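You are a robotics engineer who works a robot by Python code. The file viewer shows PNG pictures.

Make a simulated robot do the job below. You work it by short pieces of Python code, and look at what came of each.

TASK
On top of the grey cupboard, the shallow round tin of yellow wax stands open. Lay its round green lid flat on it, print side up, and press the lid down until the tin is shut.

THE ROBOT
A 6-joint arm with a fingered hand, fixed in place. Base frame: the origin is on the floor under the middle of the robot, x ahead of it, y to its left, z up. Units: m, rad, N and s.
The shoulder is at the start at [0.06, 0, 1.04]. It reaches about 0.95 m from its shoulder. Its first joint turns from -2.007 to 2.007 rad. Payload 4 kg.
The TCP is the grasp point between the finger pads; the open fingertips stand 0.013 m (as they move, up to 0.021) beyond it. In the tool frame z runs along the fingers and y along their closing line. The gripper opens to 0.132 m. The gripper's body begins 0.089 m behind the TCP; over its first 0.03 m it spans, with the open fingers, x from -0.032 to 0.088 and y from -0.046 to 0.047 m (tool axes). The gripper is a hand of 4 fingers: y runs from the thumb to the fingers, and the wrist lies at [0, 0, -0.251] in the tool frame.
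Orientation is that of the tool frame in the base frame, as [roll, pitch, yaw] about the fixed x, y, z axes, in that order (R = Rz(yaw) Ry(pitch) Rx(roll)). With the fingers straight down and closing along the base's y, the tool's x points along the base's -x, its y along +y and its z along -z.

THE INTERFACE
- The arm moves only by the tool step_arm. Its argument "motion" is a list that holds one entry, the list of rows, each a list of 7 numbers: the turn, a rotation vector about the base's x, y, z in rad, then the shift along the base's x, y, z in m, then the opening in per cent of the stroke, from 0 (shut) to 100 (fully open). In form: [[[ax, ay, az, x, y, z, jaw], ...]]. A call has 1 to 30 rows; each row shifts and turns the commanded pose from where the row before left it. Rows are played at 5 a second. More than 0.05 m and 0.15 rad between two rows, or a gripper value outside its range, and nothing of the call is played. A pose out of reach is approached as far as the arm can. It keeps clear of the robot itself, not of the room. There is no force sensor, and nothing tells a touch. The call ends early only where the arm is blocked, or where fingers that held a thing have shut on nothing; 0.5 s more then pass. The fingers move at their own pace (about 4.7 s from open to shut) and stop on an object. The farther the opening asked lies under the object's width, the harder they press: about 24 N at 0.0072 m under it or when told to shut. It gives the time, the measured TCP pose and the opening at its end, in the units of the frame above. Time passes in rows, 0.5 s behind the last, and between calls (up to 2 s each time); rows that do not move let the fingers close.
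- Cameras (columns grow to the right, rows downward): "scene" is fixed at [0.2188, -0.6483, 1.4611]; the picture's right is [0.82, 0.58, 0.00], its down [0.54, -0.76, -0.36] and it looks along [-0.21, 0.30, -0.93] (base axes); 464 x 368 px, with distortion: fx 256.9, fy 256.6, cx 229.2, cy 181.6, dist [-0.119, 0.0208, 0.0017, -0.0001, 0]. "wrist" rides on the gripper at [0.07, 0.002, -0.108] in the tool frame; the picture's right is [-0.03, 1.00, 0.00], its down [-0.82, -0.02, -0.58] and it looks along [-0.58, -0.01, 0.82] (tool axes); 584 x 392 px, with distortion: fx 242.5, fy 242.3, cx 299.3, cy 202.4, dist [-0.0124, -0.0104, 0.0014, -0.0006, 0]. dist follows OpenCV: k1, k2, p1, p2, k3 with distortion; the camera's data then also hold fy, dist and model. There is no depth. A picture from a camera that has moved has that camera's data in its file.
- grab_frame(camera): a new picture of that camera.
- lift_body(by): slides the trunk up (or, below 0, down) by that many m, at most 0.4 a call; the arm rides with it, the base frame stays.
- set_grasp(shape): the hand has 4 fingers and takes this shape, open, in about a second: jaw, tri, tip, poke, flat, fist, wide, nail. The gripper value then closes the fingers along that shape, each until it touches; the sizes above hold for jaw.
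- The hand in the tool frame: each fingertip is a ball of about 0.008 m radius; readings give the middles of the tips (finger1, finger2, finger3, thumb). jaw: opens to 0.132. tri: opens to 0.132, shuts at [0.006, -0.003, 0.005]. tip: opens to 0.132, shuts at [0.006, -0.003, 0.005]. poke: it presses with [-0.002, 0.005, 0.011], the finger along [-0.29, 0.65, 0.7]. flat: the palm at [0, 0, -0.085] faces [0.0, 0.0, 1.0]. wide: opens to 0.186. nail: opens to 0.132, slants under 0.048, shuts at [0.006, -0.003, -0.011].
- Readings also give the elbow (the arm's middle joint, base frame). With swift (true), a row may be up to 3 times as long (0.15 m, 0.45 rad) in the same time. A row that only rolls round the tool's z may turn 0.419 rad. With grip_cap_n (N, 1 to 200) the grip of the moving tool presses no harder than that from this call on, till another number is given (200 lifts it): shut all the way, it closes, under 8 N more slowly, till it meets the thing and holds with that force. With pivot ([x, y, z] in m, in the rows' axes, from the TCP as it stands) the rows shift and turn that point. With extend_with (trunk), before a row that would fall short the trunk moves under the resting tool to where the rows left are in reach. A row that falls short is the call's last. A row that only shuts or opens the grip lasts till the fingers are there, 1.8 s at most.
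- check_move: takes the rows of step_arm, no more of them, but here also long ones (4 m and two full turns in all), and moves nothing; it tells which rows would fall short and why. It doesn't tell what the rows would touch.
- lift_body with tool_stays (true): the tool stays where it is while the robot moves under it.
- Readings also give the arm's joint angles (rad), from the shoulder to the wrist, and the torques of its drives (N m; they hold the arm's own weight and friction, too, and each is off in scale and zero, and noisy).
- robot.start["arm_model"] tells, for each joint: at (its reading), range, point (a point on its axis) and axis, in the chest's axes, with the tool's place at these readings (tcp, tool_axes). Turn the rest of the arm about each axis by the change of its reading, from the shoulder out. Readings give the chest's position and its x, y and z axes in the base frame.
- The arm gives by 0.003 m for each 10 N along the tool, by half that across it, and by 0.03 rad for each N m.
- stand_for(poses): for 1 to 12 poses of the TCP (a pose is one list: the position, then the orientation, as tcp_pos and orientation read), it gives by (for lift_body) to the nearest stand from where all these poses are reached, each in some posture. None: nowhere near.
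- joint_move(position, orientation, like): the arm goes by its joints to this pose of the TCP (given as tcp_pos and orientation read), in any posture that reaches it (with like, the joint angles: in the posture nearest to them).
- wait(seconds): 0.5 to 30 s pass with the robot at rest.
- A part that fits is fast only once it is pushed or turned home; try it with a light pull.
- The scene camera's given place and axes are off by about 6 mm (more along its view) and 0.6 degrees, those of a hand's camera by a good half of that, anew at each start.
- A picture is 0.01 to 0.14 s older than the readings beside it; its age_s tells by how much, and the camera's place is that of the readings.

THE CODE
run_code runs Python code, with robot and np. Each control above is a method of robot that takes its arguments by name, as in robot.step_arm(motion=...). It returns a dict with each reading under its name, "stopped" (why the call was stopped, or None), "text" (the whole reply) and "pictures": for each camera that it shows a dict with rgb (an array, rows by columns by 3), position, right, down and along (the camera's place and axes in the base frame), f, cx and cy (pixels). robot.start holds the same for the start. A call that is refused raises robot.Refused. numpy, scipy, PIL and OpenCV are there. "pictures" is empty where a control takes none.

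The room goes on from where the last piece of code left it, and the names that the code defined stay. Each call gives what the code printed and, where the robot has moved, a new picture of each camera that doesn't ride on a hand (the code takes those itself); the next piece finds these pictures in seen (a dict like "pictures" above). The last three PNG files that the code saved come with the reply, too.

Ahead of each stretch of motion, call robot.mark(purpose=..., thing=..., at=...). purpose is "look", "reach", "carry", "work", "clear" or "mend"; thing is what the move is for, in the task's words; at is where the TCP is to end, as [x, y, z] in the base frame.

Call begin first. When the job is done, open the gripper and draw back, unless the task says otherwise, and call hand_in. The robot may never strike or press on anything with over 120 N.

Request:
begin()

```text
The code runs in /workdir/runs/start0.
time_s: 0.0
tcp_pos: [0.2276, -0.4442, 1.1191]
orientation: [3.14, -0.002, -3.141]
finger_gap: 0.132
shape: jaw
fingertips: [[0.0184, 0.0736, 0.0053], [-0.0181, 0.0741, 0.0048], [-0.0183, -0.0741, 0.0044], [0.0182, -0.0739, 0.0048]]
joint angles: [1.211, 0.361, 0.0, 1.401, 0.0, 1.379, -2.784]
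joint torques: [-0.11, -14.47, -0.64, -7.85, 0.0, 0.08, 0.05]
elbow: [0.1225, -0.1633, 1.3932]
trunk travel left (down, up): [-0.747, 0.243]
chest position: [-0.0001, -0.0004, 1.0407]
chest axes: [[1.0, 0.0002, 0.0], [-0.0002, 1.0, 0.0], [0.0, 0.0, 1.0]]
at 0 s; pictures: scene
```

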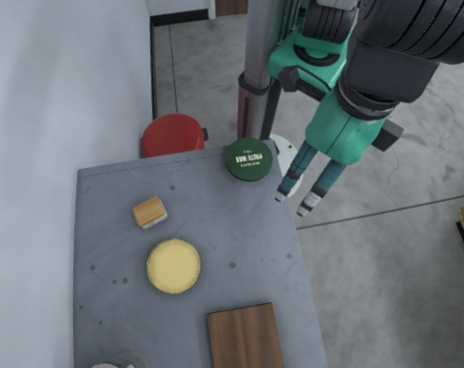

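```python
from PIL import Image
import cv2
s=robot.start
for k,v in s.items():
    if k not in('pictures',): print(k,v)
for k,p in s['pictures'].items():
    print(k,{a:b for a,b in p.items() if a!='rgb'})
r=robot.grab_frame(camera='wrist')
w0=r['pictures']['wrist']
print({a:b for a,b in w0.items() if a!='rgb'})
r=robot.grab_frame(camera='scene')
s0=r['pictures']['scene']
def save(p,name,sc=3,box=None):
    im=Image.fromarray(p['rgb'] if isinstance(p,dict) else p)
    if box: im=im.crop(box)
    im=im.resize((int(im.width*sc),int(im.height*sc)),Image.BICUBIC); im.save(name)
save(w0,'w0.png',2); save(s0,'s0.png',3)
```

```text
stopped None
text time_s: 0.0
tcp_pos: [0.2276, -0.4442, 1.1191]
orientation: [3.14, -0.002, -3.141]
finger_gap: 0.132
shape: jaw
fingertips: [[0.0184, 0.0736, 0.0053], [-0.0181, 0.0741, 0.0048], [-0.0183, -0.0741, 0.0044], [0.0182, -0.0739, 0.0048]]
joint angles: [1.211, 0.361, 0.0, 1.401, 0.0, 1.379, -2.784]
joint torques: [-0.11, -14.47, -0.64, -7.85, 0.0, 0.08, 0.05]
elbow: [0.1225, -0.1633, 1.3932]
trunk travel left (down, up): [-0.747, 0.243]
chest position: [-0.0001, -0.0004, 1.0407]
chest axes: [[1.0, 0.0002, 0.0], [-0.0002, 1.0, 0.0], [0.0, 0.0, 1.0]]
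time_s 0.0
tcp_pos [0.2276, -0.4442, 1.1191]
orientation [3.14, -0.002, -3.141]
finger_gap 0.132
shape jaw
fingertips [[0.0184, 0.0736, 0.0053], [-0.0181, 0.0741, 0.0048], [-0.0183, -0.0741, 0.0044], [0.0182, -0.0739, 0.0048]]
joint angles [1.211, 0.361, 0.0, 1.401, 0.0, 1.379, -2.784]
joint torques [-0.11, -14.47, -0.64, -7.85, 0.0, 0.08, 0.05]
elbow [0.1225, -0.1633, 1.3932]
trunk travel left (down, up) [-0.747, 0.243]
chest position [-0.0001, -0.0004, 1.0407]
chest axes [[1.0, 0.0002, 0.0], [-0.0002, 1.0, 0.0], [0.0, 0.0, 1.0]]
arm_model {'at': [1.21213, 0.36181, 0.0, 1.40132, -0.00017, 1.37846, -2.78293], 'range': [[-1.95477, 1.95477], [-0.31416, 2.70526], [0.0, 0.0], [0.03491, 2.56563], [-2.86234, 2.86234], [-2.00713, 2.00713], [-3.00197, 3.00197]], 'point': [[0.06, 0.0, -0.1], [0.06, 0.0, 0.0], [0.0745, -0.0388, 0.1094], [0.1207, -0.1618, 0.3514], [0.1563, -0.2568, 0.3696], [0.2266, -0.4444, 0.3306], [0.2266, -0.4444, 0.2606]], 'axis': [[0.0, 0.0, -1.0], [0.9363, 0.3511, 0.0], [0.0, 0.0, 0.0], [0.9363, 0.3511, 0.0], [0.3446, -0.9191, -0.1912], [0.9363, 0.3511, -0.0001], [-0.0001, -0.0001, -1.0]], 'slides': [False, False, False, False, False, False, False], 'tcp': [0.2266, -0.4444, 0.0793], 'tool_axes': [[-1.0, -0.0002, 0.0001], [-0.0002, 1.0, -0.0001], [-0.0001, -0.0001, -1.0]]}
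scene {'position': array([ 0.2188, -0.6483,  1.4611]), 'right': array([0.8181, 0.5751, 0.    ]), 'down': array([ 0.5354, -0.7617, -0.3649]), 'along': array([-0.2099,  0.2985, -0.931 ]), 'f': 256.9, 'cx': 229.2, 'cy': 181.6, 'fy': 256.6, 'dist': array([-1.19e-01,  2.08e-02,  1.70e-03, -1.00e-04,  0.00e+00]), 'model': 'radial', 'age_s': 0.096}
wrist {'position': array([ 0.1584, -0.4422,  1.2273]), 'right': array([ 2.440e-02,  9.997e-01, -5.000e-04]), 'down': array([ 0.8167, -0.0196,  0.5767]), 'along': array([ 0.5765, -0.0145, -0.817 ]), 'f': 242.5, 'cx': 299.3, 'cy': 202.4, 'fy': 242.3, 'dist': array([-0.0124, -0.0104,  0.0014, -0.0006,  0.    ]), 'model': 'radial', 'age_s': 0.031}
{'position': array([ 0.1584, -0.4422,  1.2273]), 'right': array([ 2.440e-02,  9.997e-01, -5.000e-04]), 'down': array([ 0.8167, -0.0196,  0.5767]), 'along': array([ 0.5765, -0.0145, -0.817 ]), 'f': 242.5, 'cx': 299.3, 'cy': 202.4, 'fy': 242.3, 'dist': array([-0.0124, -0.0104,  0.0014, -0.0006,  0.    ]), 'model': 'radial', 'age_s': 0.031}
at 0 s; pictures: w0.png, s0.png
```

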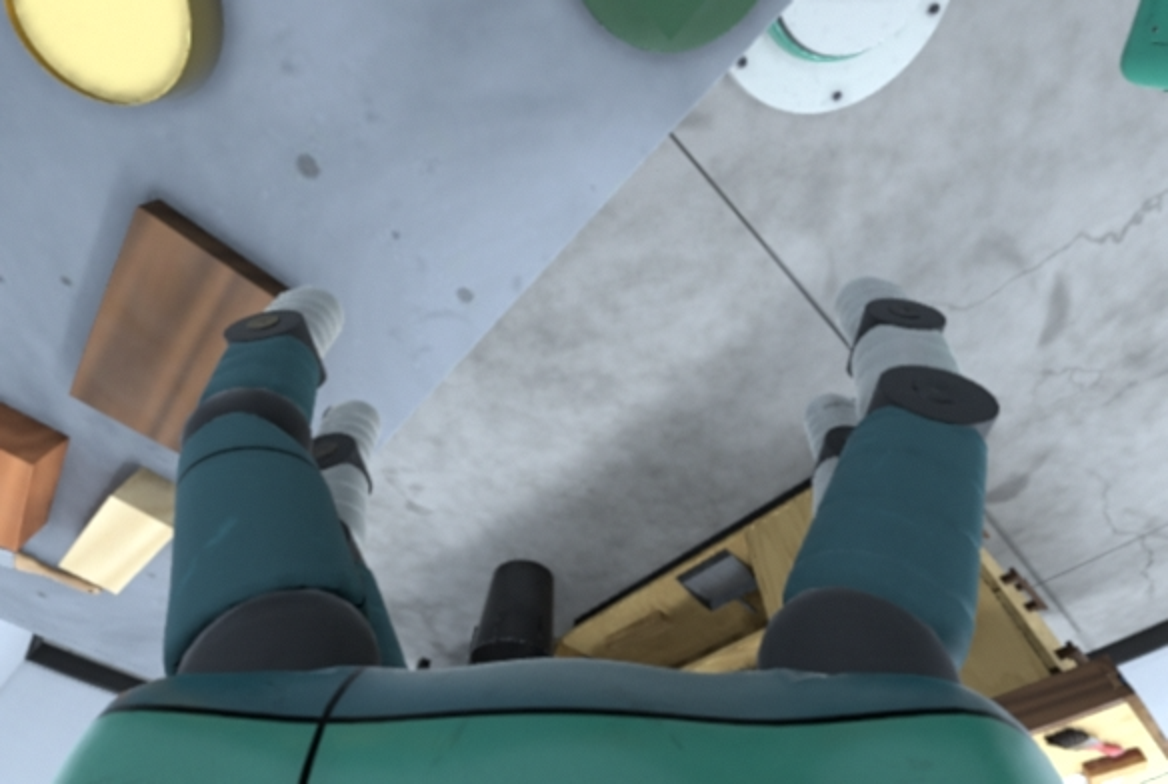

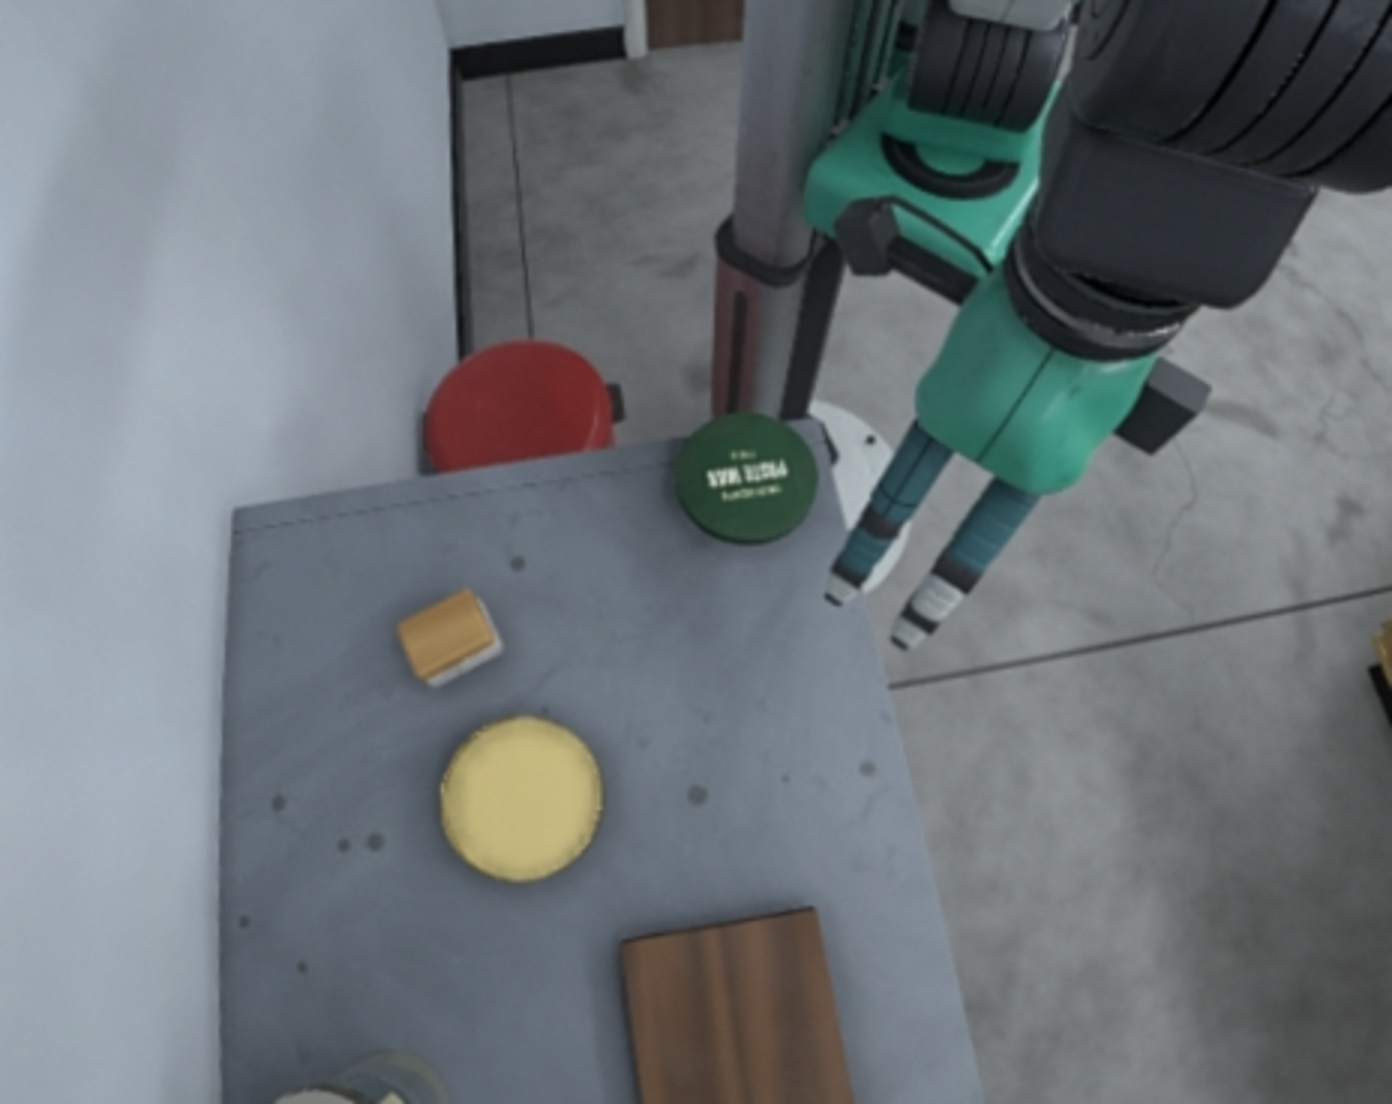

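```python
from scipy.spatial.transform import Rotation as Rot
from scipy.optimize import least_squares
def K(p): return np.array([[p['f'],0,p['cx']],[0,p['fy'],p['cy']],[0,0,1.]])
def CR(p): return np.array([p['right'],p['down'],p['along']]).T
def rays(p,uv):
    uv=np.array(uv,float).reshape(-1,1,2)
    n=cv2.undistortPointsIter(uv,K(p),np.array(p['dist']),None,None,(3,100,1e-9)).reshape(-1,2)
    d=np.c_[n,np.ones(len(n))]@CR(p).T
    return d/np.linalg.norm(d,axis=1)[:,None]
def onz(p,uv,z):
    d=rays(p,uv); o=np.array(p['position'])
    return o+d*((z-o[2])/d[:,2])[:,None]
def proj(p,X):
    X=np.array(X,float).reshape(-1,3)
    c=(X-np.array(p['position']))@np.linalg.inv(CR(p)).T
    return cv2.projectPoints(c,np.zeros(3),np.zeros(3),K(p),np.array(p['dist']))[0].reshape(-1,2)
def tri(lst):
    A=np.zeros((3,3));b=np.zeros(3)
    for p,uv in lst:
        d=rays(p,[uv])[0];M=np.eye(3)-np.outer(d,d);A+=M;b+=M@p['position']
    X=np.linalg.solve(A,b)
    return X,[np.round(proj(p,X)[0]-uv,2) for p,uv in lst]
def avg(cam,n=6):
    ps=[robot.grab_frame(camera=cam)['pictures'][cam] for i in range(n)]
    p=dict(ps[-1]); p['rgbf']=np.mean([q['rgb'].astype(float) for q in ps],0); p['rgb']=p['rgbf'].round().astype(np.uint8)
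    return p
s0=avg('scene',8); w0=avg('wrist',8)
def up(x,y,s): return np.array([(x+.5)/s-.5,(y+.5)/s-.5])
for a,b in [((697,795),(308,166)),((868,768),(465,295)),((785,778),(396,235)),((622,942),(139,206)),((642,742),(289,67))]:
    print(tri([(s0,up(*a,3)),(w0,up(*b,2))]))
save(s0,'a.png',10,(205,120,295,200)); save(s0,'b.png',10,(130,225,220,305)); save(w0,'c.png',3,(0,0,420,120))
print(robot.wait.__doc__)
```

```text
(array([ 0.20396463, -0.61931674,  0.90662267]), [array([-0.61, -0.23]), array([0.66, 1.14])])
(array([ 0.29057315, -0.53740329,  0.90817799]), [array([-1.62, -0.14]), array([1.37, 2.14])])
(array([ 0.24708094, -0.57537707,  0.90823724]), [array([-0.98, -0.22]), array([0.9 , 1.52])])
(array([ 0.21850264, -0.72368832,  0.92234696]), [array([-0.44, -0.19]), array([0.56, 0.73])])
(array([ 0.15256158, -0.61166288,  0.90845493]), [array([-0.11, -0.06]), array([0.13, 0.27])])
None
at 0 s; pictures: a.png, b.png, c.png
```

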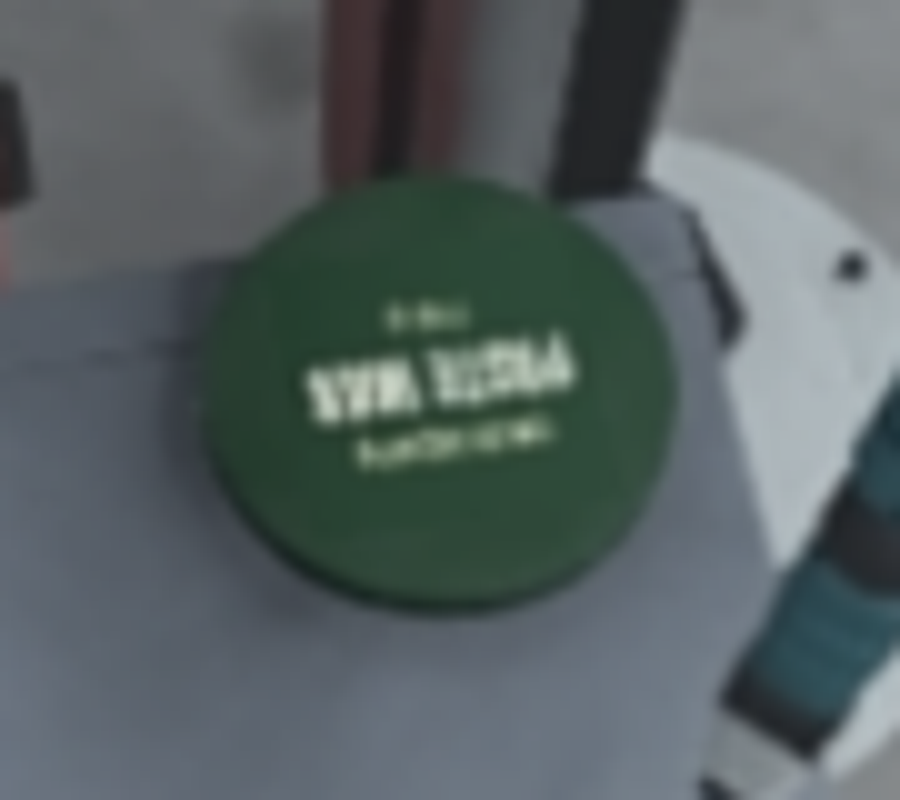

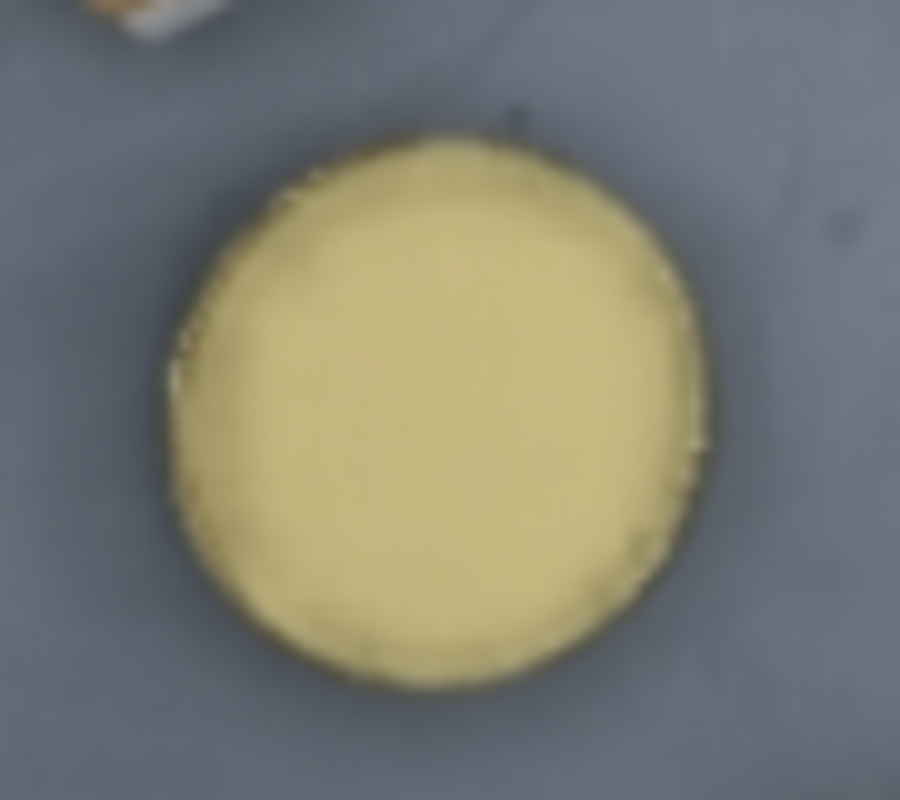

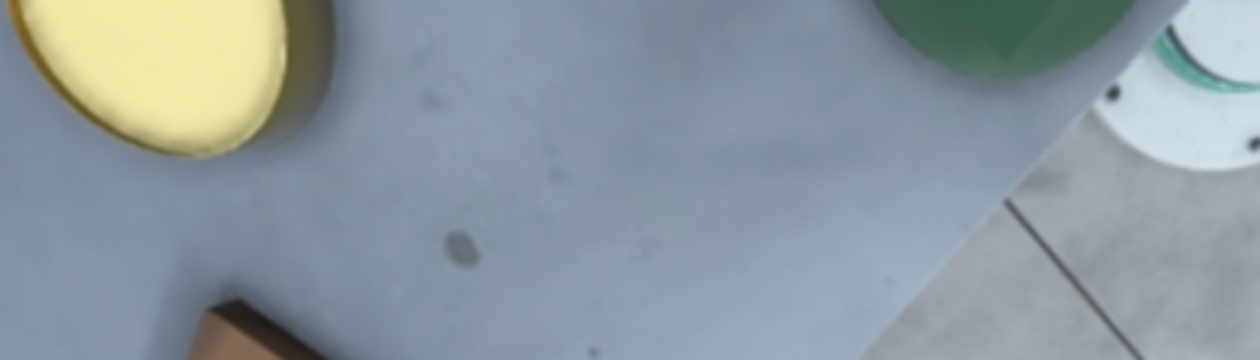

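```python
def fitc(P):
    P=P[:,:2];A=np.c_[2*P,np.ones(len(P))];x=np.linalg.lstsq(A,(P**2).sum(1),rcond=None)[0]
    r=np.sqrt(x[2]+x[0]**2+x[1]**2);return x[:2],r,np.std(np.linalg.norm(P-x[:2],axis=1))
lid_s=[up(x,y,10)+[205,120] for x,y in [(425,173),(300,213),(230,290),(202,390),(235,490),(320,568),(440,600),(560,568),(645,490),(678,390),(650,290),(570,213)]]
tin_s=[up(x,y,10)+[130,225] for x,y in [(450,133),(315,172),(220,262),(168,390),(190,530),(290,648),(440,692),(590,635),(680,530),(709,410),(668,265),(570,170)]]
lid_w=[up(x,y,3) for x,y in [(876,3),(905,38),(950,67),(1005,79),(1060,66),(1100,40),(1132,5)]]
tin_w=[up(x,y,3) for x,y in [(9,5),(25,55),(65,105),(120,142),(190,158),(245,140),(278,95),(289,45),(286,5)]]
for z in [.908,.915,.92,.925,.93,.94,.95]:
    print(z,'lid',fitc(onz(s0,lid_s,z)),fitc(onz(w0,lid_w,z)))
    print(z,'tin',fitc(onz(s0,tin_s,z)),fitc(onz(w0,tin_w,z)))
print(onz(s0,[up(*a,3) for a in [(235,510),(820,420),(980,1100),(220,1100),(450,640)]],.908))
print(onz(w0,[up(335,30,3)],.908))
```

```text
0.908 lid (array([ 0.0961566 , -0.39291577]), np.float64(0.05706049528318001), np.float64(0.0005997101981273249)) (array([ 0.09693278, -0.40452131]), np.float64(0.05553992302947715), np.float64(0.00017432605663188336))
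0.908 tin (array([ 0.10618859, -0.69108016]), np.float64(0.05654128149774267), np.float64(0.0005479551190779592)) (array([ 0.10837209, -0.71071209]), np.float64(0.05669010980287169), np.float64(0.0006736850321793809))
0.915 lid (array([ 0.09770876, -0.3961479 ]), np.float64(0.05633834112121624), np.float64(0.0005921203022913282)) (array([ 0.09828032, -0.40534734]), np.float64(0.05432232371470342), np.float64(0.0001705043140812271))
0.915 tin (array([ 0.10761379, -0.69053874]), np.float64(0.05582569847390716), np.float64(0.0005410202323783629)) (array([ 0.10946885, -0.70482551]), np.float64(0.055447294993548245), np.float64(0.0006589158645462375))
0.92 lid (array([ 0.09881746, -0.39845656]), np.float64(0.05582251671981303), np.float64(0.000586698948122751)) (array([ 0.09924285, -0.40593736]), np.float64(0.053452609918445186), np.float64(0.0001677744979736013))
0.92 tin (array([ 0.10863179, -0.69015201]), np.float64(0.05531456774259158), np.float64(0.0005360667418786379)) (array([ 0.11025225, -0.70062081]), np.float64(0.0545595701297292), np.float64(0.0006483664590940445))
0.925 lid (array([ 0.09992615, -0.40076522]), np.float64(0.05530669231841288), np.float64(0.0005812775939541773)) (array([ 0.10020538, -0.40652738]), np.float64(0.05258289612217839), np.float64(0.00016504468186600733))
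0.925 tin (array([ 0.10964979, -0.68976528]), np.float64(0.05480343701128957), np.float64(0.0005311132513789546)) (array([ 0.11103565, -0.69641611]), np.float64(0.0536718452659233), np.float64(0.000637817053641782))
0.93 lid (array([ 0.10103484, -0.40307389]), np.float64(0.05479086791700597), np.float64(0.0005758562397855997)) (array([ 0.10116791, -0.4071174 ]), np.float64(0.051713182325911176), np.float64(0.00016231486575839406))
0.93 tin (array([ 0.1106678 , -0.68937855]), np.float64(0.05429230627997545), np.float64(0.0005261597608792155)) (array([ 0.11181905, -0.69221141]), np.float64(0.05278412040211541), np.float64(0.0006272676481895668))
0.94 lid (array([ 0.10325222, -0.40769121]), np.float64(0.053759219114202145), np.float64(0.0005650135314484681)) (array([ 0.10309297, -0.40829744]), np.float64(0.049973754733381844), np.float64(0.00015685523354318112))
0.94 tin (array([ 0.1127038 , -0.68860509]), np.float64(0.05327004481734749), np.float64(0.0005162527798798146)) (array([ 0.11338585, -0.68380201]), np.float64(0.05100867067449601), np.float64(0.0006061688372851274))
0.95 lid (array([ 0.1054696 , -0.41230854]), np.float64(0.05272757031139541), np.float64(0.0005541708231113413)) (array([ 0.10501804, -0.40947748]), np.float64(0.048234327140851345), np.float64(0.0001513956013279596))
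0.95 tin (array([ 0.11473981, -0.68783162]), np.float64(0.05224778335472507), np.float64(0.0005063457988803764)) (array([ 0.11495265, -0.67539262]), np.float64(0.04923322094686982), np.float64(0.0005850700263806684))
[[-0.22885547 -0.65883561  0.908     ]
 [ 0.11872218 -0.31631575  0.908     ]
 [ 0.46560486 -0.67512571  0.908     ]
 [ 0.06697672 -0.96523975  0.908     ]
 [-0.00794676 -0.63476196  0.908     ]]
[[ 0.1290941  -0.64001669  0.908     ]]
at 0 s; pictures: none, as the robot has not moved
```

```python
cmd=np.array([0.2268,-0.4444,1.1193]); jaw=100.
log=[]
def show(r):
    print({k:r[k] for k in ['time_s','tcp_pos','orientation','finger_gap','stopped']}); print('tips',r['fingertips']); print('q',r['joint angles'],'tau',r['joint torques'],'chest',r['chest position'])
def path_rows(pts,n,j0,j1=None):
    # smooth bezier through control pts with eased timing
    pts=np.array(pts,float); t=np.linspace(0,1,400)
    from math import comb
    m=len(pts)-1
    B=sum(comb(m,i)*((1-t)**(m-i)*t**i)[:,None]*pts[i] for i in range(m+1))
    L=np.r_[0,np.cumsum(np.linalg.norm(np.diff(B,axis=0),axis=1))]
    u=np.linspace(0,1,n+1); e=(1-np.cos(np.pi*u))/2
    P=np.array([np.interp(e*L[-1],L,B[:,k]) for k in range(3)]).T
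    j1=j0 if j1 is None else j1
    return [[0.,0.,0.,*map(float,d),float(j0+(j1-j0)*u[i+1])] for i,d in enumerate(np.diff(P,axis=0))]
def go(to,n,via=[],j=None,**kw):
    global cmd,jaw,last
    rows=path_rows([cmd,*via,to],n,jaw,j)
    r=robot.step_arm(motion=[rows],**kw)
    cmd=np.array(to,float); jaw=rows[-1][6]; last=r; log.append((cmd.copy(),r)); show(r); return r
print(robot.check_move(motion=[[[0,0,0,-.127,.04,-.19,100],[0,0,0,0,0,.07,100],[0,0,0,.012,-.285,0,100],[0,0,0,0,0,-.07,100]]])['text'])
robot.mark(purpose='reach',thing='green lid',at=[0.10,-0.404,0.928])
r=go([0.125,-0.412,1.06],8,via=[[0.16,-0.423,1.105]])
w1=avg('wrist'); w1['cmd']=cmd.copy(); w1['r']=r
s1=avg('scene'); s1['r']=r
save(w1,'w1.png',2)
```

```text
would fall short: row 3, 4 (row 3: joint 6 at its end (1 is at the shoulder); short by 0.25 m and 0.017 rad; no clear posture reaches the last pose from here; it does with the tool turned by [-0.524, 0.0, 0.0] rad about the base axes; with extend_with the robot looks for a place from which the rows are in reach)
fingertips at the last pose, as now bent (base frame): [[0.094, -0.615, 0.925], [0.13, -0.615, 0.925], [0.13, -0.763, 0.925], [0.094, -0.763, 0.925]]
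{'time_s': 1.9, 'tcp_pos': [0.1245, -0.4118, 1.0619], 'orientation': [3.14, 0.0, -3.141], 'finger_gap': 0.132, 'stopped': None}
tips [[0.0184, 0.0736, 0.0053], [-0.0181, 0.0741, 0.0048], [-0.0183, -0.0741, 0.0044], [0.0182, -0.0739, 0.0048]]
q [1.417, 0.244, 0.0, 1.777, 0.002, 1.121, -2.988] tau [0.14, -12.53, -0.68, -7.24, -0.09, 0.04, 0.03] chest [-0.0001, -0.0004, 1.0407]
at 2 s; pictures: scene, w1.png
```

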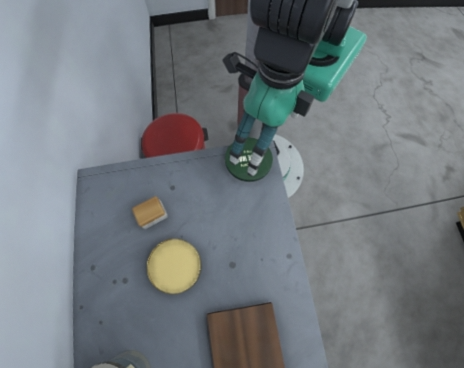

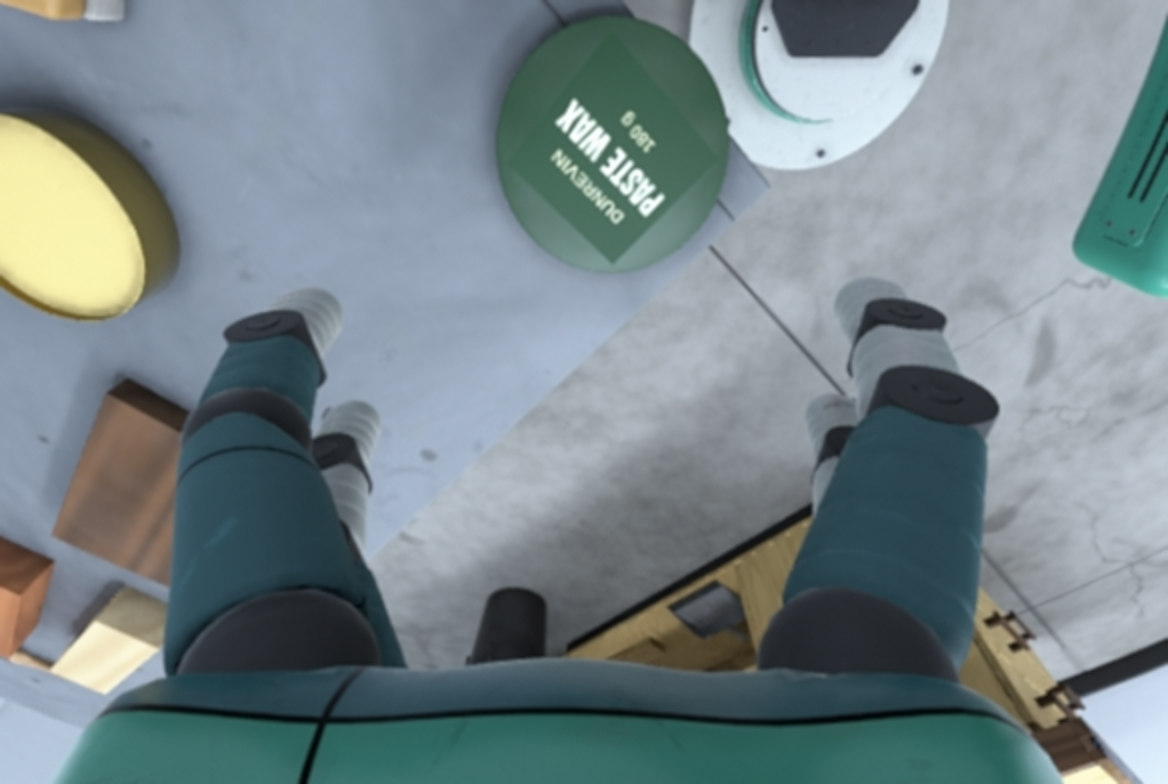

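```python
from scipy.ndimage import map_coordinates, gaussian_filter1d
def circ(c,r,z,a): return np.c_[c[0]+r*np.cos(a),c[1]+r*np.sin(a),np.full(len(a),z)]
def edges(p,X,Xo,feat,half=6,sign=-1):
    # search from projected pts X along the image normal; Xo = slightly outer pts
    uv=proj(p,X); t=np.gradient(uv,axis=0); n=np.c_[t[:,1],-t[:,0]]; n/=np.linalg.norm(n,axis=1)[:,None]
    o=proj(p,Xo)-uv; n*=np.sign((n*o).sum(1))[:,None]
    F=feat(p['rgbf']); H,W=F.shape; s=np.arange(-half,half+.01,.1); out=[];st=[]
    for u,d in zip(uv,n):
        P=u+s[:,None]*d
        if P[:,0].min()<0 or P[:,1].min()<0 or P[:,0].max()>W-1 or P[:,1].max()>H-1: out.append([np.nan]*2);st.append(0);continue
        v=map_coordinates(F,[P[:,1],P[:,0]],order=1); g=sign*gaussian_filter1d(v,6,order=1,mode='nearest')*10
        i=g.argmax(); out.append(P[i]); st.append(g[i])
    return np.array(out),np.array(st)
green=lambda I:I[...,1]-I[...,2]
blue=lambda I:-I[...,2]
def draw(p,name,sc,box,*ptsl):
    from PIL import ImageDraw
    im=Image.fromarray(p['rgb']).crop(box); im=im.resize((im.width*sc,im.height*sc),Image.BICUBIC); d=ImageDraw.Draw(im)
    for pts,col in zip(ptsl,['red','cyan','magenta','white']):
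        for u in pts:
            if np.isfinite(u).all():
                x,y=(u-box[:2]+.5)*sc-.5; d.ellipse([x-1.5,y-1.5,x+1.5,y+1.5],fill=col)
    im.save(name)
a=np.linspace(0,2*np.pi,72,endpoint=False)
pts=[up(*q,2) for q in [(612,15),(497,140),(612,272),(729,140),(530,52),(697,55)]]
c,rr,_=fitc(onz(w1,pts,.922)); print(c,rr)
e1,st=edges(w1,circ(c,rr,.922,a),circ(c,rr+.001,.922,a),green,4)
c0,r0,_=fitc(onz(w0,lid_w,.922))
e0,st=edges(w0,circ(c0,r0,.922,a),circ(c0,r0+.001,.922,a),green,3); e0=e0[np.isfinite(e0[:,0])]
for z in [.91,.915,.92,.925,.93]:
    print(z,fitc(onz(w1,e1,z)),fitc(onz(w0,e0,z)))
for a_,b_ in [((465,295),(429,455)),((139,206),(106,393)),((289,67),(244,275)),((72,394),(53,535)),((837,96),(821,153)),((934,8),(917,69))]:
    print(tri([(w0,up(*a_,2)),(w1,up(*b_,2))]))
draw(w1,'a.png',6,(230,0,400,150),e1)
save(s1,'b.png',8,(200,60,320,200))
print(robot.check_move(motion=[[[0,0,-.3,-.025,.008,-.07,100],[0,0,0,0,0,-.07,100],[0,0,0,0,0,.07,100],[0,0,0,.012,-.285,0,100],[0,0,0,0,0,-.07,100]]])['text'])
```

```text
[ 0.09088693 -0.40507152] 0.05339649311312037
0.91 (array([ 0.09310064, -0.40502566]), np.float64(0.056035092180290194), np.float64(0.00013952775292267632)) (array([ 0.0963562 , -0.40491523]), np.float64(0.05616508959943568), np.float64(7.906843667639434e-05))
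0.915 (array([ 0.09235718, -0.40512532]), np.float64(0.054955833856324424), np.float64(0.00013684039250429092)) (array([ 0.09733388, -0.40550276]), np.float64(0.05528004248945312), np.float64(7.78224795904129e-05))
0.92 (array([ 0.09161371, -0.40522498]), np.float64(0.05387657553235637), np.float64(0.00013415303208590295)) (array([ 0.09831157, -0.40609029]), np.float64(0.05439499537947083), np.float64(7.657652250443332e-05))
0.925 (array([ 0.09087025, -0.40532464]), np.float64(0.05279731720839194), np.float64(0.00013146567166751608)) (array([ 0.09928925, -0.40667782]), np.float64(0.05350994826949039), np.float64(7.533056541845289e-05))
0.93 (array([ 0.09012678, -0.4054243 ]), np.float64(0.05171805888442814), np.float64(0.00012877831124912794)) (array([ 0.10026693, -0.40726536]), np.float64(0.0526249011595074), np.float64(7.408460833246263e-05))
(array([ 0.2930951 , -0.54382053,  0.89348469]), [array([-0.46, -0.13]), array([0.45, 0.08])])
(array([ 0.2189708 , -0.73526103,  0.91200636]), [array([-1.56, -0.45]), array([1.56, 0.15])])
(array([ 0.15115868, -0.62193289,  0.89230829]), [array([-1.62, -0.77]), array([1.66, 0.42])])
(array([ 0.35822663, -0.87427292,  0.91220992]), [array([-1.34, -0.12]), array([ 1.29, -0.06])])
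(array([0.21696528, 0.05514709, 0.03299072]), [array([-0.1 , -0.01]), array([0.1 , 0.01])])
(array([0.06728258, 0.20477763, 0.04678624]), [array([-0.23, -0.  ]), array([0.23, 0.01])])
would fall short: row 4, 5 (row 4: the arm is stretched; short by 0.026 m and 0.0 rad; the last pose is in reach with the trunk moved by 0.1 m; with extend_with the robot looks for a place from which the rows are in reach)
fingertips at the last pose, as now bent (base frame): [[0.116, -0.613, 0.915], [0.151, -0.624, 0.915], [0.107, -0.765, 0.915], [0.073, -0.754, 0.915]]
at 2 s; pictures: scene, a.png, b.png
```

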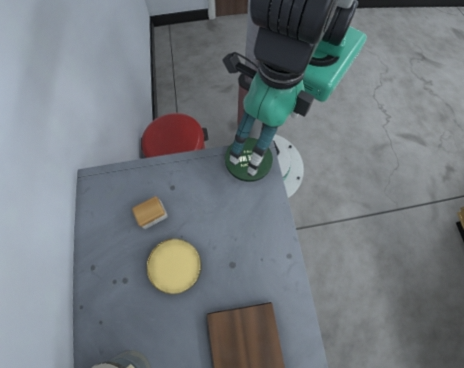

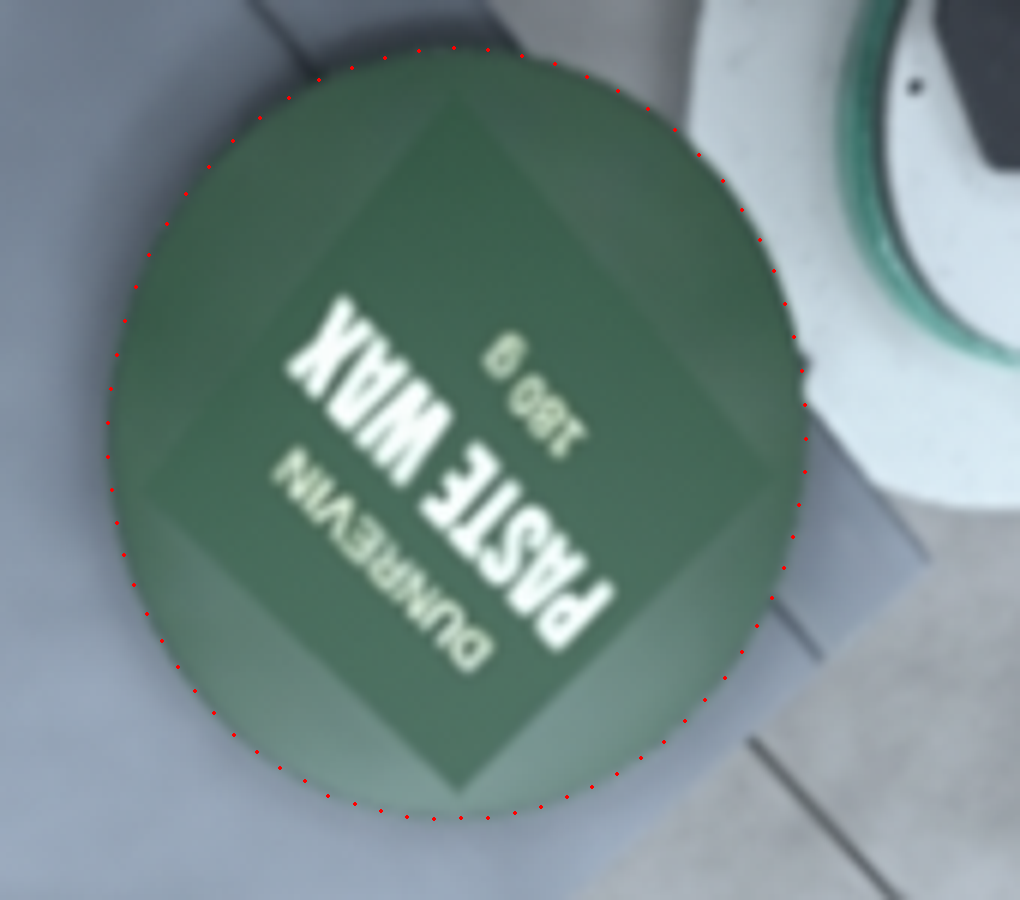

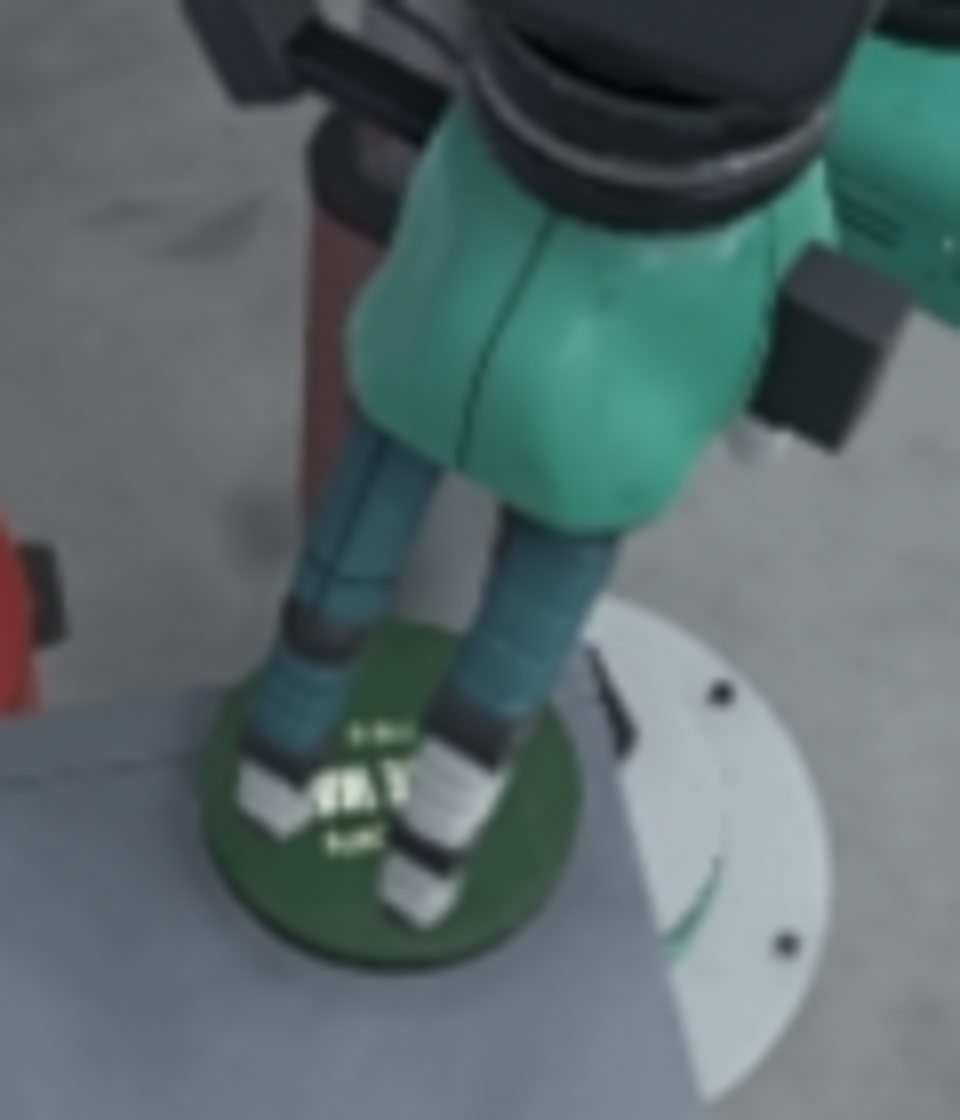

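```python
R0=Rot.from_matrix(np.diag([-1.,1,-1])); Rcmd=R0
def Rtool(tilt,yaw=-np.pi/2+0.05):
    # lean about tool y so that the fingers point away from the camera side
    return Rot.from_rotvec([0,0,yaw])*R0*Rot.from_rotvec([0,-tilt,0])
from math import comb
def mk(to,n,via=[],j=None,R=None,ramp=.3,frm=None,Rf=None,jf=None):
    frm=cmd if frm is None else frm; Rf=Rcmd if Rf is None else Rf; jf=jaw if jf is None else jf
    pts=np.array([frm,*via,to],float); t=np.linspace(0,1,400); m=len(pts)-1
    B=sum(comb(m,i)*((1-t)**(m-i)*t**i)[:,None]*pts[i] for i in range(m+1))
    L=np.r_[0,np.cumsum(np.linalg.norm(np.diff(B,axis=0),axis=1))]
    u=(np.arange(n)+.5)/n; v=np.minimum(1,np.minimum(u,1-u)/ramp); e=np.r_[0,np.cumsum(v)]/v.sum()
    P=np.array([np.interp(e*L[-1],L,B[:,k]) for k in range(3)]).T
    rv=np.zeros(3) if R is None else (R*Rf.inv()).as_rotvec()
    j=jf if j is None else j
    return [[*map(float,rv*(e[i+1]-e[i])),*map(float,P[i+1]-P[i]),float(jf+(j-jf)*(i+1)/n)] for i in range(n)]
def play(rows,**kw):
    global cmd,jaw,last,Rcmd
    r=robot.step_arm(motion=[rows],**kw)
    for w in rows: cmd=cmd+np.array(w[3:6]); Rcmd=Rot.from_rotvec(w[:3])*Rcmd
    jaw=rows[-1][6]; last=r; log.append((cmd.copy(),r)); print('cmd',cmd.round(4),Rcmd.as_euler('xyz').round(3)); show(r); return r
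def go(to,n,via=[],j=None,R=None,**kw): return play(mk(to,n,via,j,R),**kw)
def snap(cam='wrist'):
    p=avg(cam); p['cmd']=cmd.copy(); p['Rcmd']=Rcmd; p['r']=last; return p
w0['cmd']=np.array([0.2268,-0.4444,1.1193]); w0['Rcmd']=R0; w0['r']=robot.start; w1['Rcmd']=R0
Rg=Rtool(0.14); print(Rg.as_matrix().round(3))
eu=list(Rg.as_euler('xyz'))
for y in (-.70,-.71,-.72): print(y,robot.stand_for(poses=[[0.11,y,0.96]+eu,[0.11,y,0.91]+eu])['text'])
rows=mk([0.094,-0.400,0.985],16,R=Rg)
c_=robot.check_move(motion=[rows])['text']; print(c_)
if 'would fall short: row' not in c_:
    robot.mark(purpose='reach',thing='green lid',at=[0.094,-0.405,0.912])
    r=play(rows); w2=snap(); s2=snap('scene'); save(w2,'w2.png',2)
```

```text
[[-0.049  0.999  0.007]
 [ 0.989  0.05  -0.139]
 [-0.14   0.    -0.99 ]]
-0.7 by: None
-0.71 by: None
-0.72 by: None
every row is in reach
fingertips at the last pose, as now bent (base frame): [[0.167, -0.379, 0.978], [0.168, -0.415, 0.983], [0.021, -0.422, 0.983], [0.019, -0.386, 0.978]]
cmd [ 0.094 -0.4    0.985] [3.142 0.14  1.621]
{'time_s': 5.4, 'tcp_pos': [0.0935, -0.3998, 0.9839], 'orientation': [-3.14, 0.137, 1.62], 'finger_gap': 0.132, 'stopped': None}
tips [[0.0184, 0.0736, 0.0053], [-0.0181, 0.0741, 0.0048], [-0.0183, -0.0741, 0.0044], [0.0182, -0.0739, 0.0048]]
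q [1.482, 0.223, 0.0, 2.103, -0.014, 0.677, -1.522] tau [-0.56, -11.74, -0.61, -6.91, -0.07, 0.04, 0.11] chest [-0.0001, -0.0005, 1.0407]
at 5 s; pictures: scene, w2.png
```

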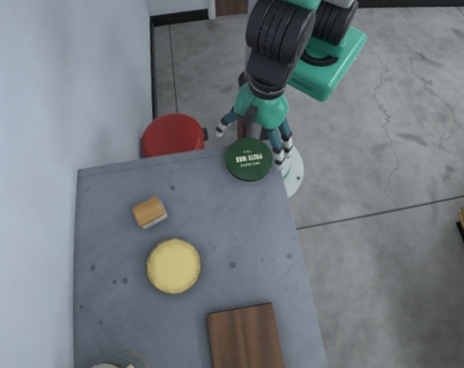

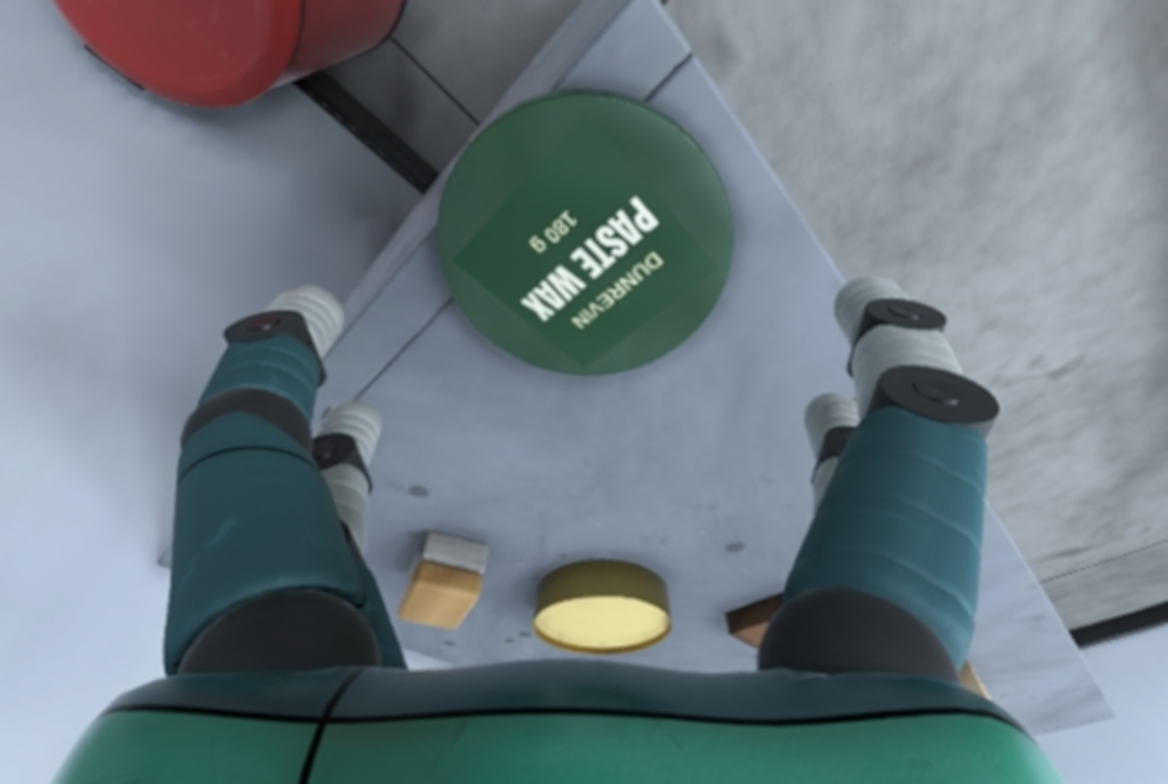

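```python
def spot(p,uv,rad=5):
    I=p['rgbf'].mean(2); x0,y0=np.round(uv).astype(int)
    ys,xs=np.mgrid[max(0,y0-rad):y0+rad+1,x0-rad:x0+rad+1]; V=I[ys,xs]
    def f(q):
        dx=xs-q[0];dy=ys-q[1]
        return (q[2]+q[3]*dx+q[4]*dy-q[5]*np.exp(-((q[6]*dx+q[7]*dy)**2+(q[8]*dy)**2))-V).ravel()
    q=least_squares(f,[uv[0],uv[1],V.mean(),0,0,V.mean()-V.min(),.4,0,.4]).x
    return q[:2] if np.linalg.norm(q[:2]-uv)<2 else np.array(uv)
V={'s0':s0,'w0':w0,'w1':w1,'w2':w2}
def U(k,x,y,rad=0):
    u=up(x,y,3 if k[0]=='s' else 2)
    return (k,spot(V[k],u,rad) if rad else u)
F={'A':[U('s0',697,795,6),U('w0',308,166,10),U('w2',735,547,8)],
'B':[U('s0',868,768,5),U('w0',465,295,8),U('w1',429,455,7)],
'C':[U('s0',785,778,3),U('w0',396,235,4)],
'D':[U('s0',642,742,4),U('w0',289,67,6),U('w1',244,275,6),U('w2',667,536,5)],
'E':[U('s0',517,563,5),U('w2',419,490,8)],
'F':[U('s0',545,711),U('w1',147,144,3),U('w2',563,547,3)],
'bt':[U('s0',622,942),U('w0',139,206),U('w1',106,393),U('w2',728,633)],
'bb':[U('w0',158,198),U('w1',126,378),U('w2',725,612)],
'seam':[U('w1',735,220),U('w2',692,53)],
'bolt1':[U('s0',870,439,3),U('w0',837,96,5),U('w1',821,153,5)],
'bolt2':[U('w0',934,8,4),U('w1',917,69,5)]}
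table=['A','B','C','D','E','F','bb','seam']
pts=[up(*q,2) for q in [(586,91),(437,235),(586,375),(733,235),(480,130),(690,135)]]
c2,r2,_=fitc(onz(w2,pts,.91)); print(c2,r2)
e2,st=edges(w2,circ(c2,r2,.91,a),circ(c2,r2+.001,.91,a),green,4)
for z in [.90,.905,.91,.915,.92]:
    print(z,fitc(onz(w2,e2,z)),fitc(onz(w1,e1,z)))
# match the print by rectified views
def rect(p,c,z,half=.04,res=.0004):
    g=np.arange(-half,half,res); X,Y=np.meshgrid(c[0]+g,c[1]+g)
    uv=proj(p,np.c_[X.ravel(),Y.ravel(),np.full(X.size,z)])
    return map_coordinates(p['rgbf'][...,0],[uv[:,1],uv[:,0]],order=3).reshape(X.shape).astype(np.float32),g
def match(pa,ca,za,pb,cb,zb,offs):
    A,g=rect(pa,ca,za);B,g=rect(pb,cb,zb)
    cc,M=cv2.findTransformECC(A,B,np.eye(2,3,dtype=np.float32),cv2.MOTION_AFFINE,(3,200,1e-7),None,15)
    cc,M=cv2.findTransformECC(A,B,M,cv2.MOTION_AFFINE,(3,200,1e-7),None,3)
    ia=(np.array(offs)-g[0])/.0004; ib=ia@M[:,:2].T+M[:,2]; ob=ib*.0004+g[0]
    print('ecc',cc,M.round(3).tolist())
    return proj(pa,np.c_[ca+np.array(offs),np.full(len(offs),za)]),proj(pb,np.c_[cb+ob,np.full(len(offs),zb)])
c1=fitc(onz(w1,e1,.91))[0]; c2=fitc(onz(w2,e2,.91))[0]; cs=fitc(onz(s0,lid_s,.91))[0]
offs=[[.016,.016],[-.016,-.016],[.007,-.007],[-.007,.007]]
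t1,t2=match(w1,c1,.91,w2,c2,.91,offs); _,ts=match(w1,c1,.91,s0,cs,.91,offs)
for i in range(4): F['t%d'%i]=[('w1',t1[i]),('w2',t2[i]),('s0',ts[i])]
for k,v in F.items(): print(k,tri([(V[n],u) for n,u in v]))
draw(w2,'a.png',6,(205,30,385,200),e2,t2)
save(w2,'b.png',10,(255,268,350,335))
tp=np.array(last['tcp_pos'])+Rot.from_euler('xyz',last['orientation']).apply(last['fingertips'])
draw(w2,'c.png',3,(80,120,520,260),proj(w2,tp))
```

```text
[ 0.08888108 -0.40238144] 0.055689399463375304
0.9 (array([ 0.08883071, -0.40744996]), np.float64(0.058984847866083594), np.float64(0.00033472467757641387)) (array([ 0.09458757, -0.40482634]), np.float64(0.05819360882821849), np.float64(0.00014490247375944823))
0.905 (array([ 0.08891238, -0.40493758]), np.float64(0.0573626023252113), np.float64(0.0003255188283581444)) (array([ 0.0938441, -0.404926 ]), np.float64(0.05711435050425405), np.float64(0.00014221511334106492))
0.91 (array([ 0.08899404, -0.40242521]), np.float64(0.05574035678433841), np.float64(0.0003163129791398713)) (array([ 0.09310064, -0.40502566]), np.float64(0.056035092180290194), np.float64(0.00013952775292267632))
0.915 (array([ 0.0890757 , -0.39991283]), np.float64(0.054118111243467965), np.float64(0.00030710712992159793)) (array([ 0.09235718, -0.40512532]), np.float64(0.054955833856324424), np.float64(0.00013684039250429092))
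0.92 (array([ 0.08915737, -0.39740046]), np.float64(0.052495865702597004), np.float64(0.00029790128070332614)) (array([ 0.09161371, -0.40522498]), np.float64(0.05387657553235637), np.float64(0.00013415303208590295))
ecc 0.976777346932856 [[0.9929999709129333, 0.0010000000474974513, 0.30000001192092896], [-0.0010000000474974513, 0.9940000176429749, -1.5140000581741333]]
ecc 0.9232327938078895 [[1.0199999809265137, -0.003000000026077032, -1.8550000190734863], [-0.013000000268220901, 1.0290000438690186, -1.3589999675750732]]
A (array([ 0.20136707, -0.62126816,  0.90092398]), [array([-2.15,  0.06]), array([ 1.03, -1.93]), array([4.26, 0.3 ])])
B (array([ 0.29011238, -0.53908897,  0.9019884 ]), [array([-2.53,  0.64]), array([1.13, 0.17]), array([1.87, 2.33])])
C (array([ 0.24727982, -0.57575669,  0.90800708]), [array([-1.09, -0.25]), array([1.  , 1.69])])
D (array([ 0.15004029, -0.61472607,  0.8991412 ]), [array([-1.94,  0.65]), array([ 1.6 , -2.36]), array([3.01, 0.89]), array([2.33, 1.66])])
E (array([-0.00988209, -0.55715153,  0.9025283 ]), [array([-0.64, -0.64]), array([ 1.82, -0.41])])
F (array([ 0.07704629, -0.63584728,  0.8967171 ]), [array([-1.67, -0.18]), array([ 4.85, -1.18]), array([2.4 , 1.89])])
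bt (array([ 0.2152943 , -0.72651156,  0.91888207]), [array([-2.49, -0.17]), array([-0.78, -2.53]), array([1.93, 0.61]), array([3.57, 0.28])])
bb (array([ 0.21542917, -0.73245467,  0.89779621]), [array([-2.18, -2.12]), array([ 0.27, -0.49]), array([ 1.97, -0.2 ])])
seam (array([ 0.12356152, -0.33786709,  0.89767749]), [array([ 0.66, -2.01]), array([3.15, 1.22])])
bolt1 (array([ 0.14791361, -0.2327093 ,  0.75116193]), [array([-2.75,  4.92]), array([ 12.03, -24.  ]), array([-0.42, 22.64])])
bolt2 (array([0.06736453, 0.20565115, 0.04377877]), [array([-0.1,  0. ]), array([0.1, 0. ])])
t0 (array([ 0.10878976, -0.38518193,  0.91634139]), [array([4.41, 0.99]), array([6.47, 0.72]), array([-2.88,  0.27])])
t1 (array([ 0.07741849, -0.41633796,  0.91706359]), [array([4.87, 1.02]), array([4.84, 1.65]), array([-2.4 ,  0.01])])
t2 (array([ 0.09992719, -0.40772076,  0.91618774]), [array([4.44, 0.9 ]), array([5.62, 1.13]), array([-2.7 ,  0.11])])
t3 (array([ 0.08626703, -0.39385551,  0.91748825]), [array([4.86, 1.17]), array([5.54, 1.46]), array([-2.59,  0.13])])
at 5 s; pictures: a.png, b.png, c.png
```

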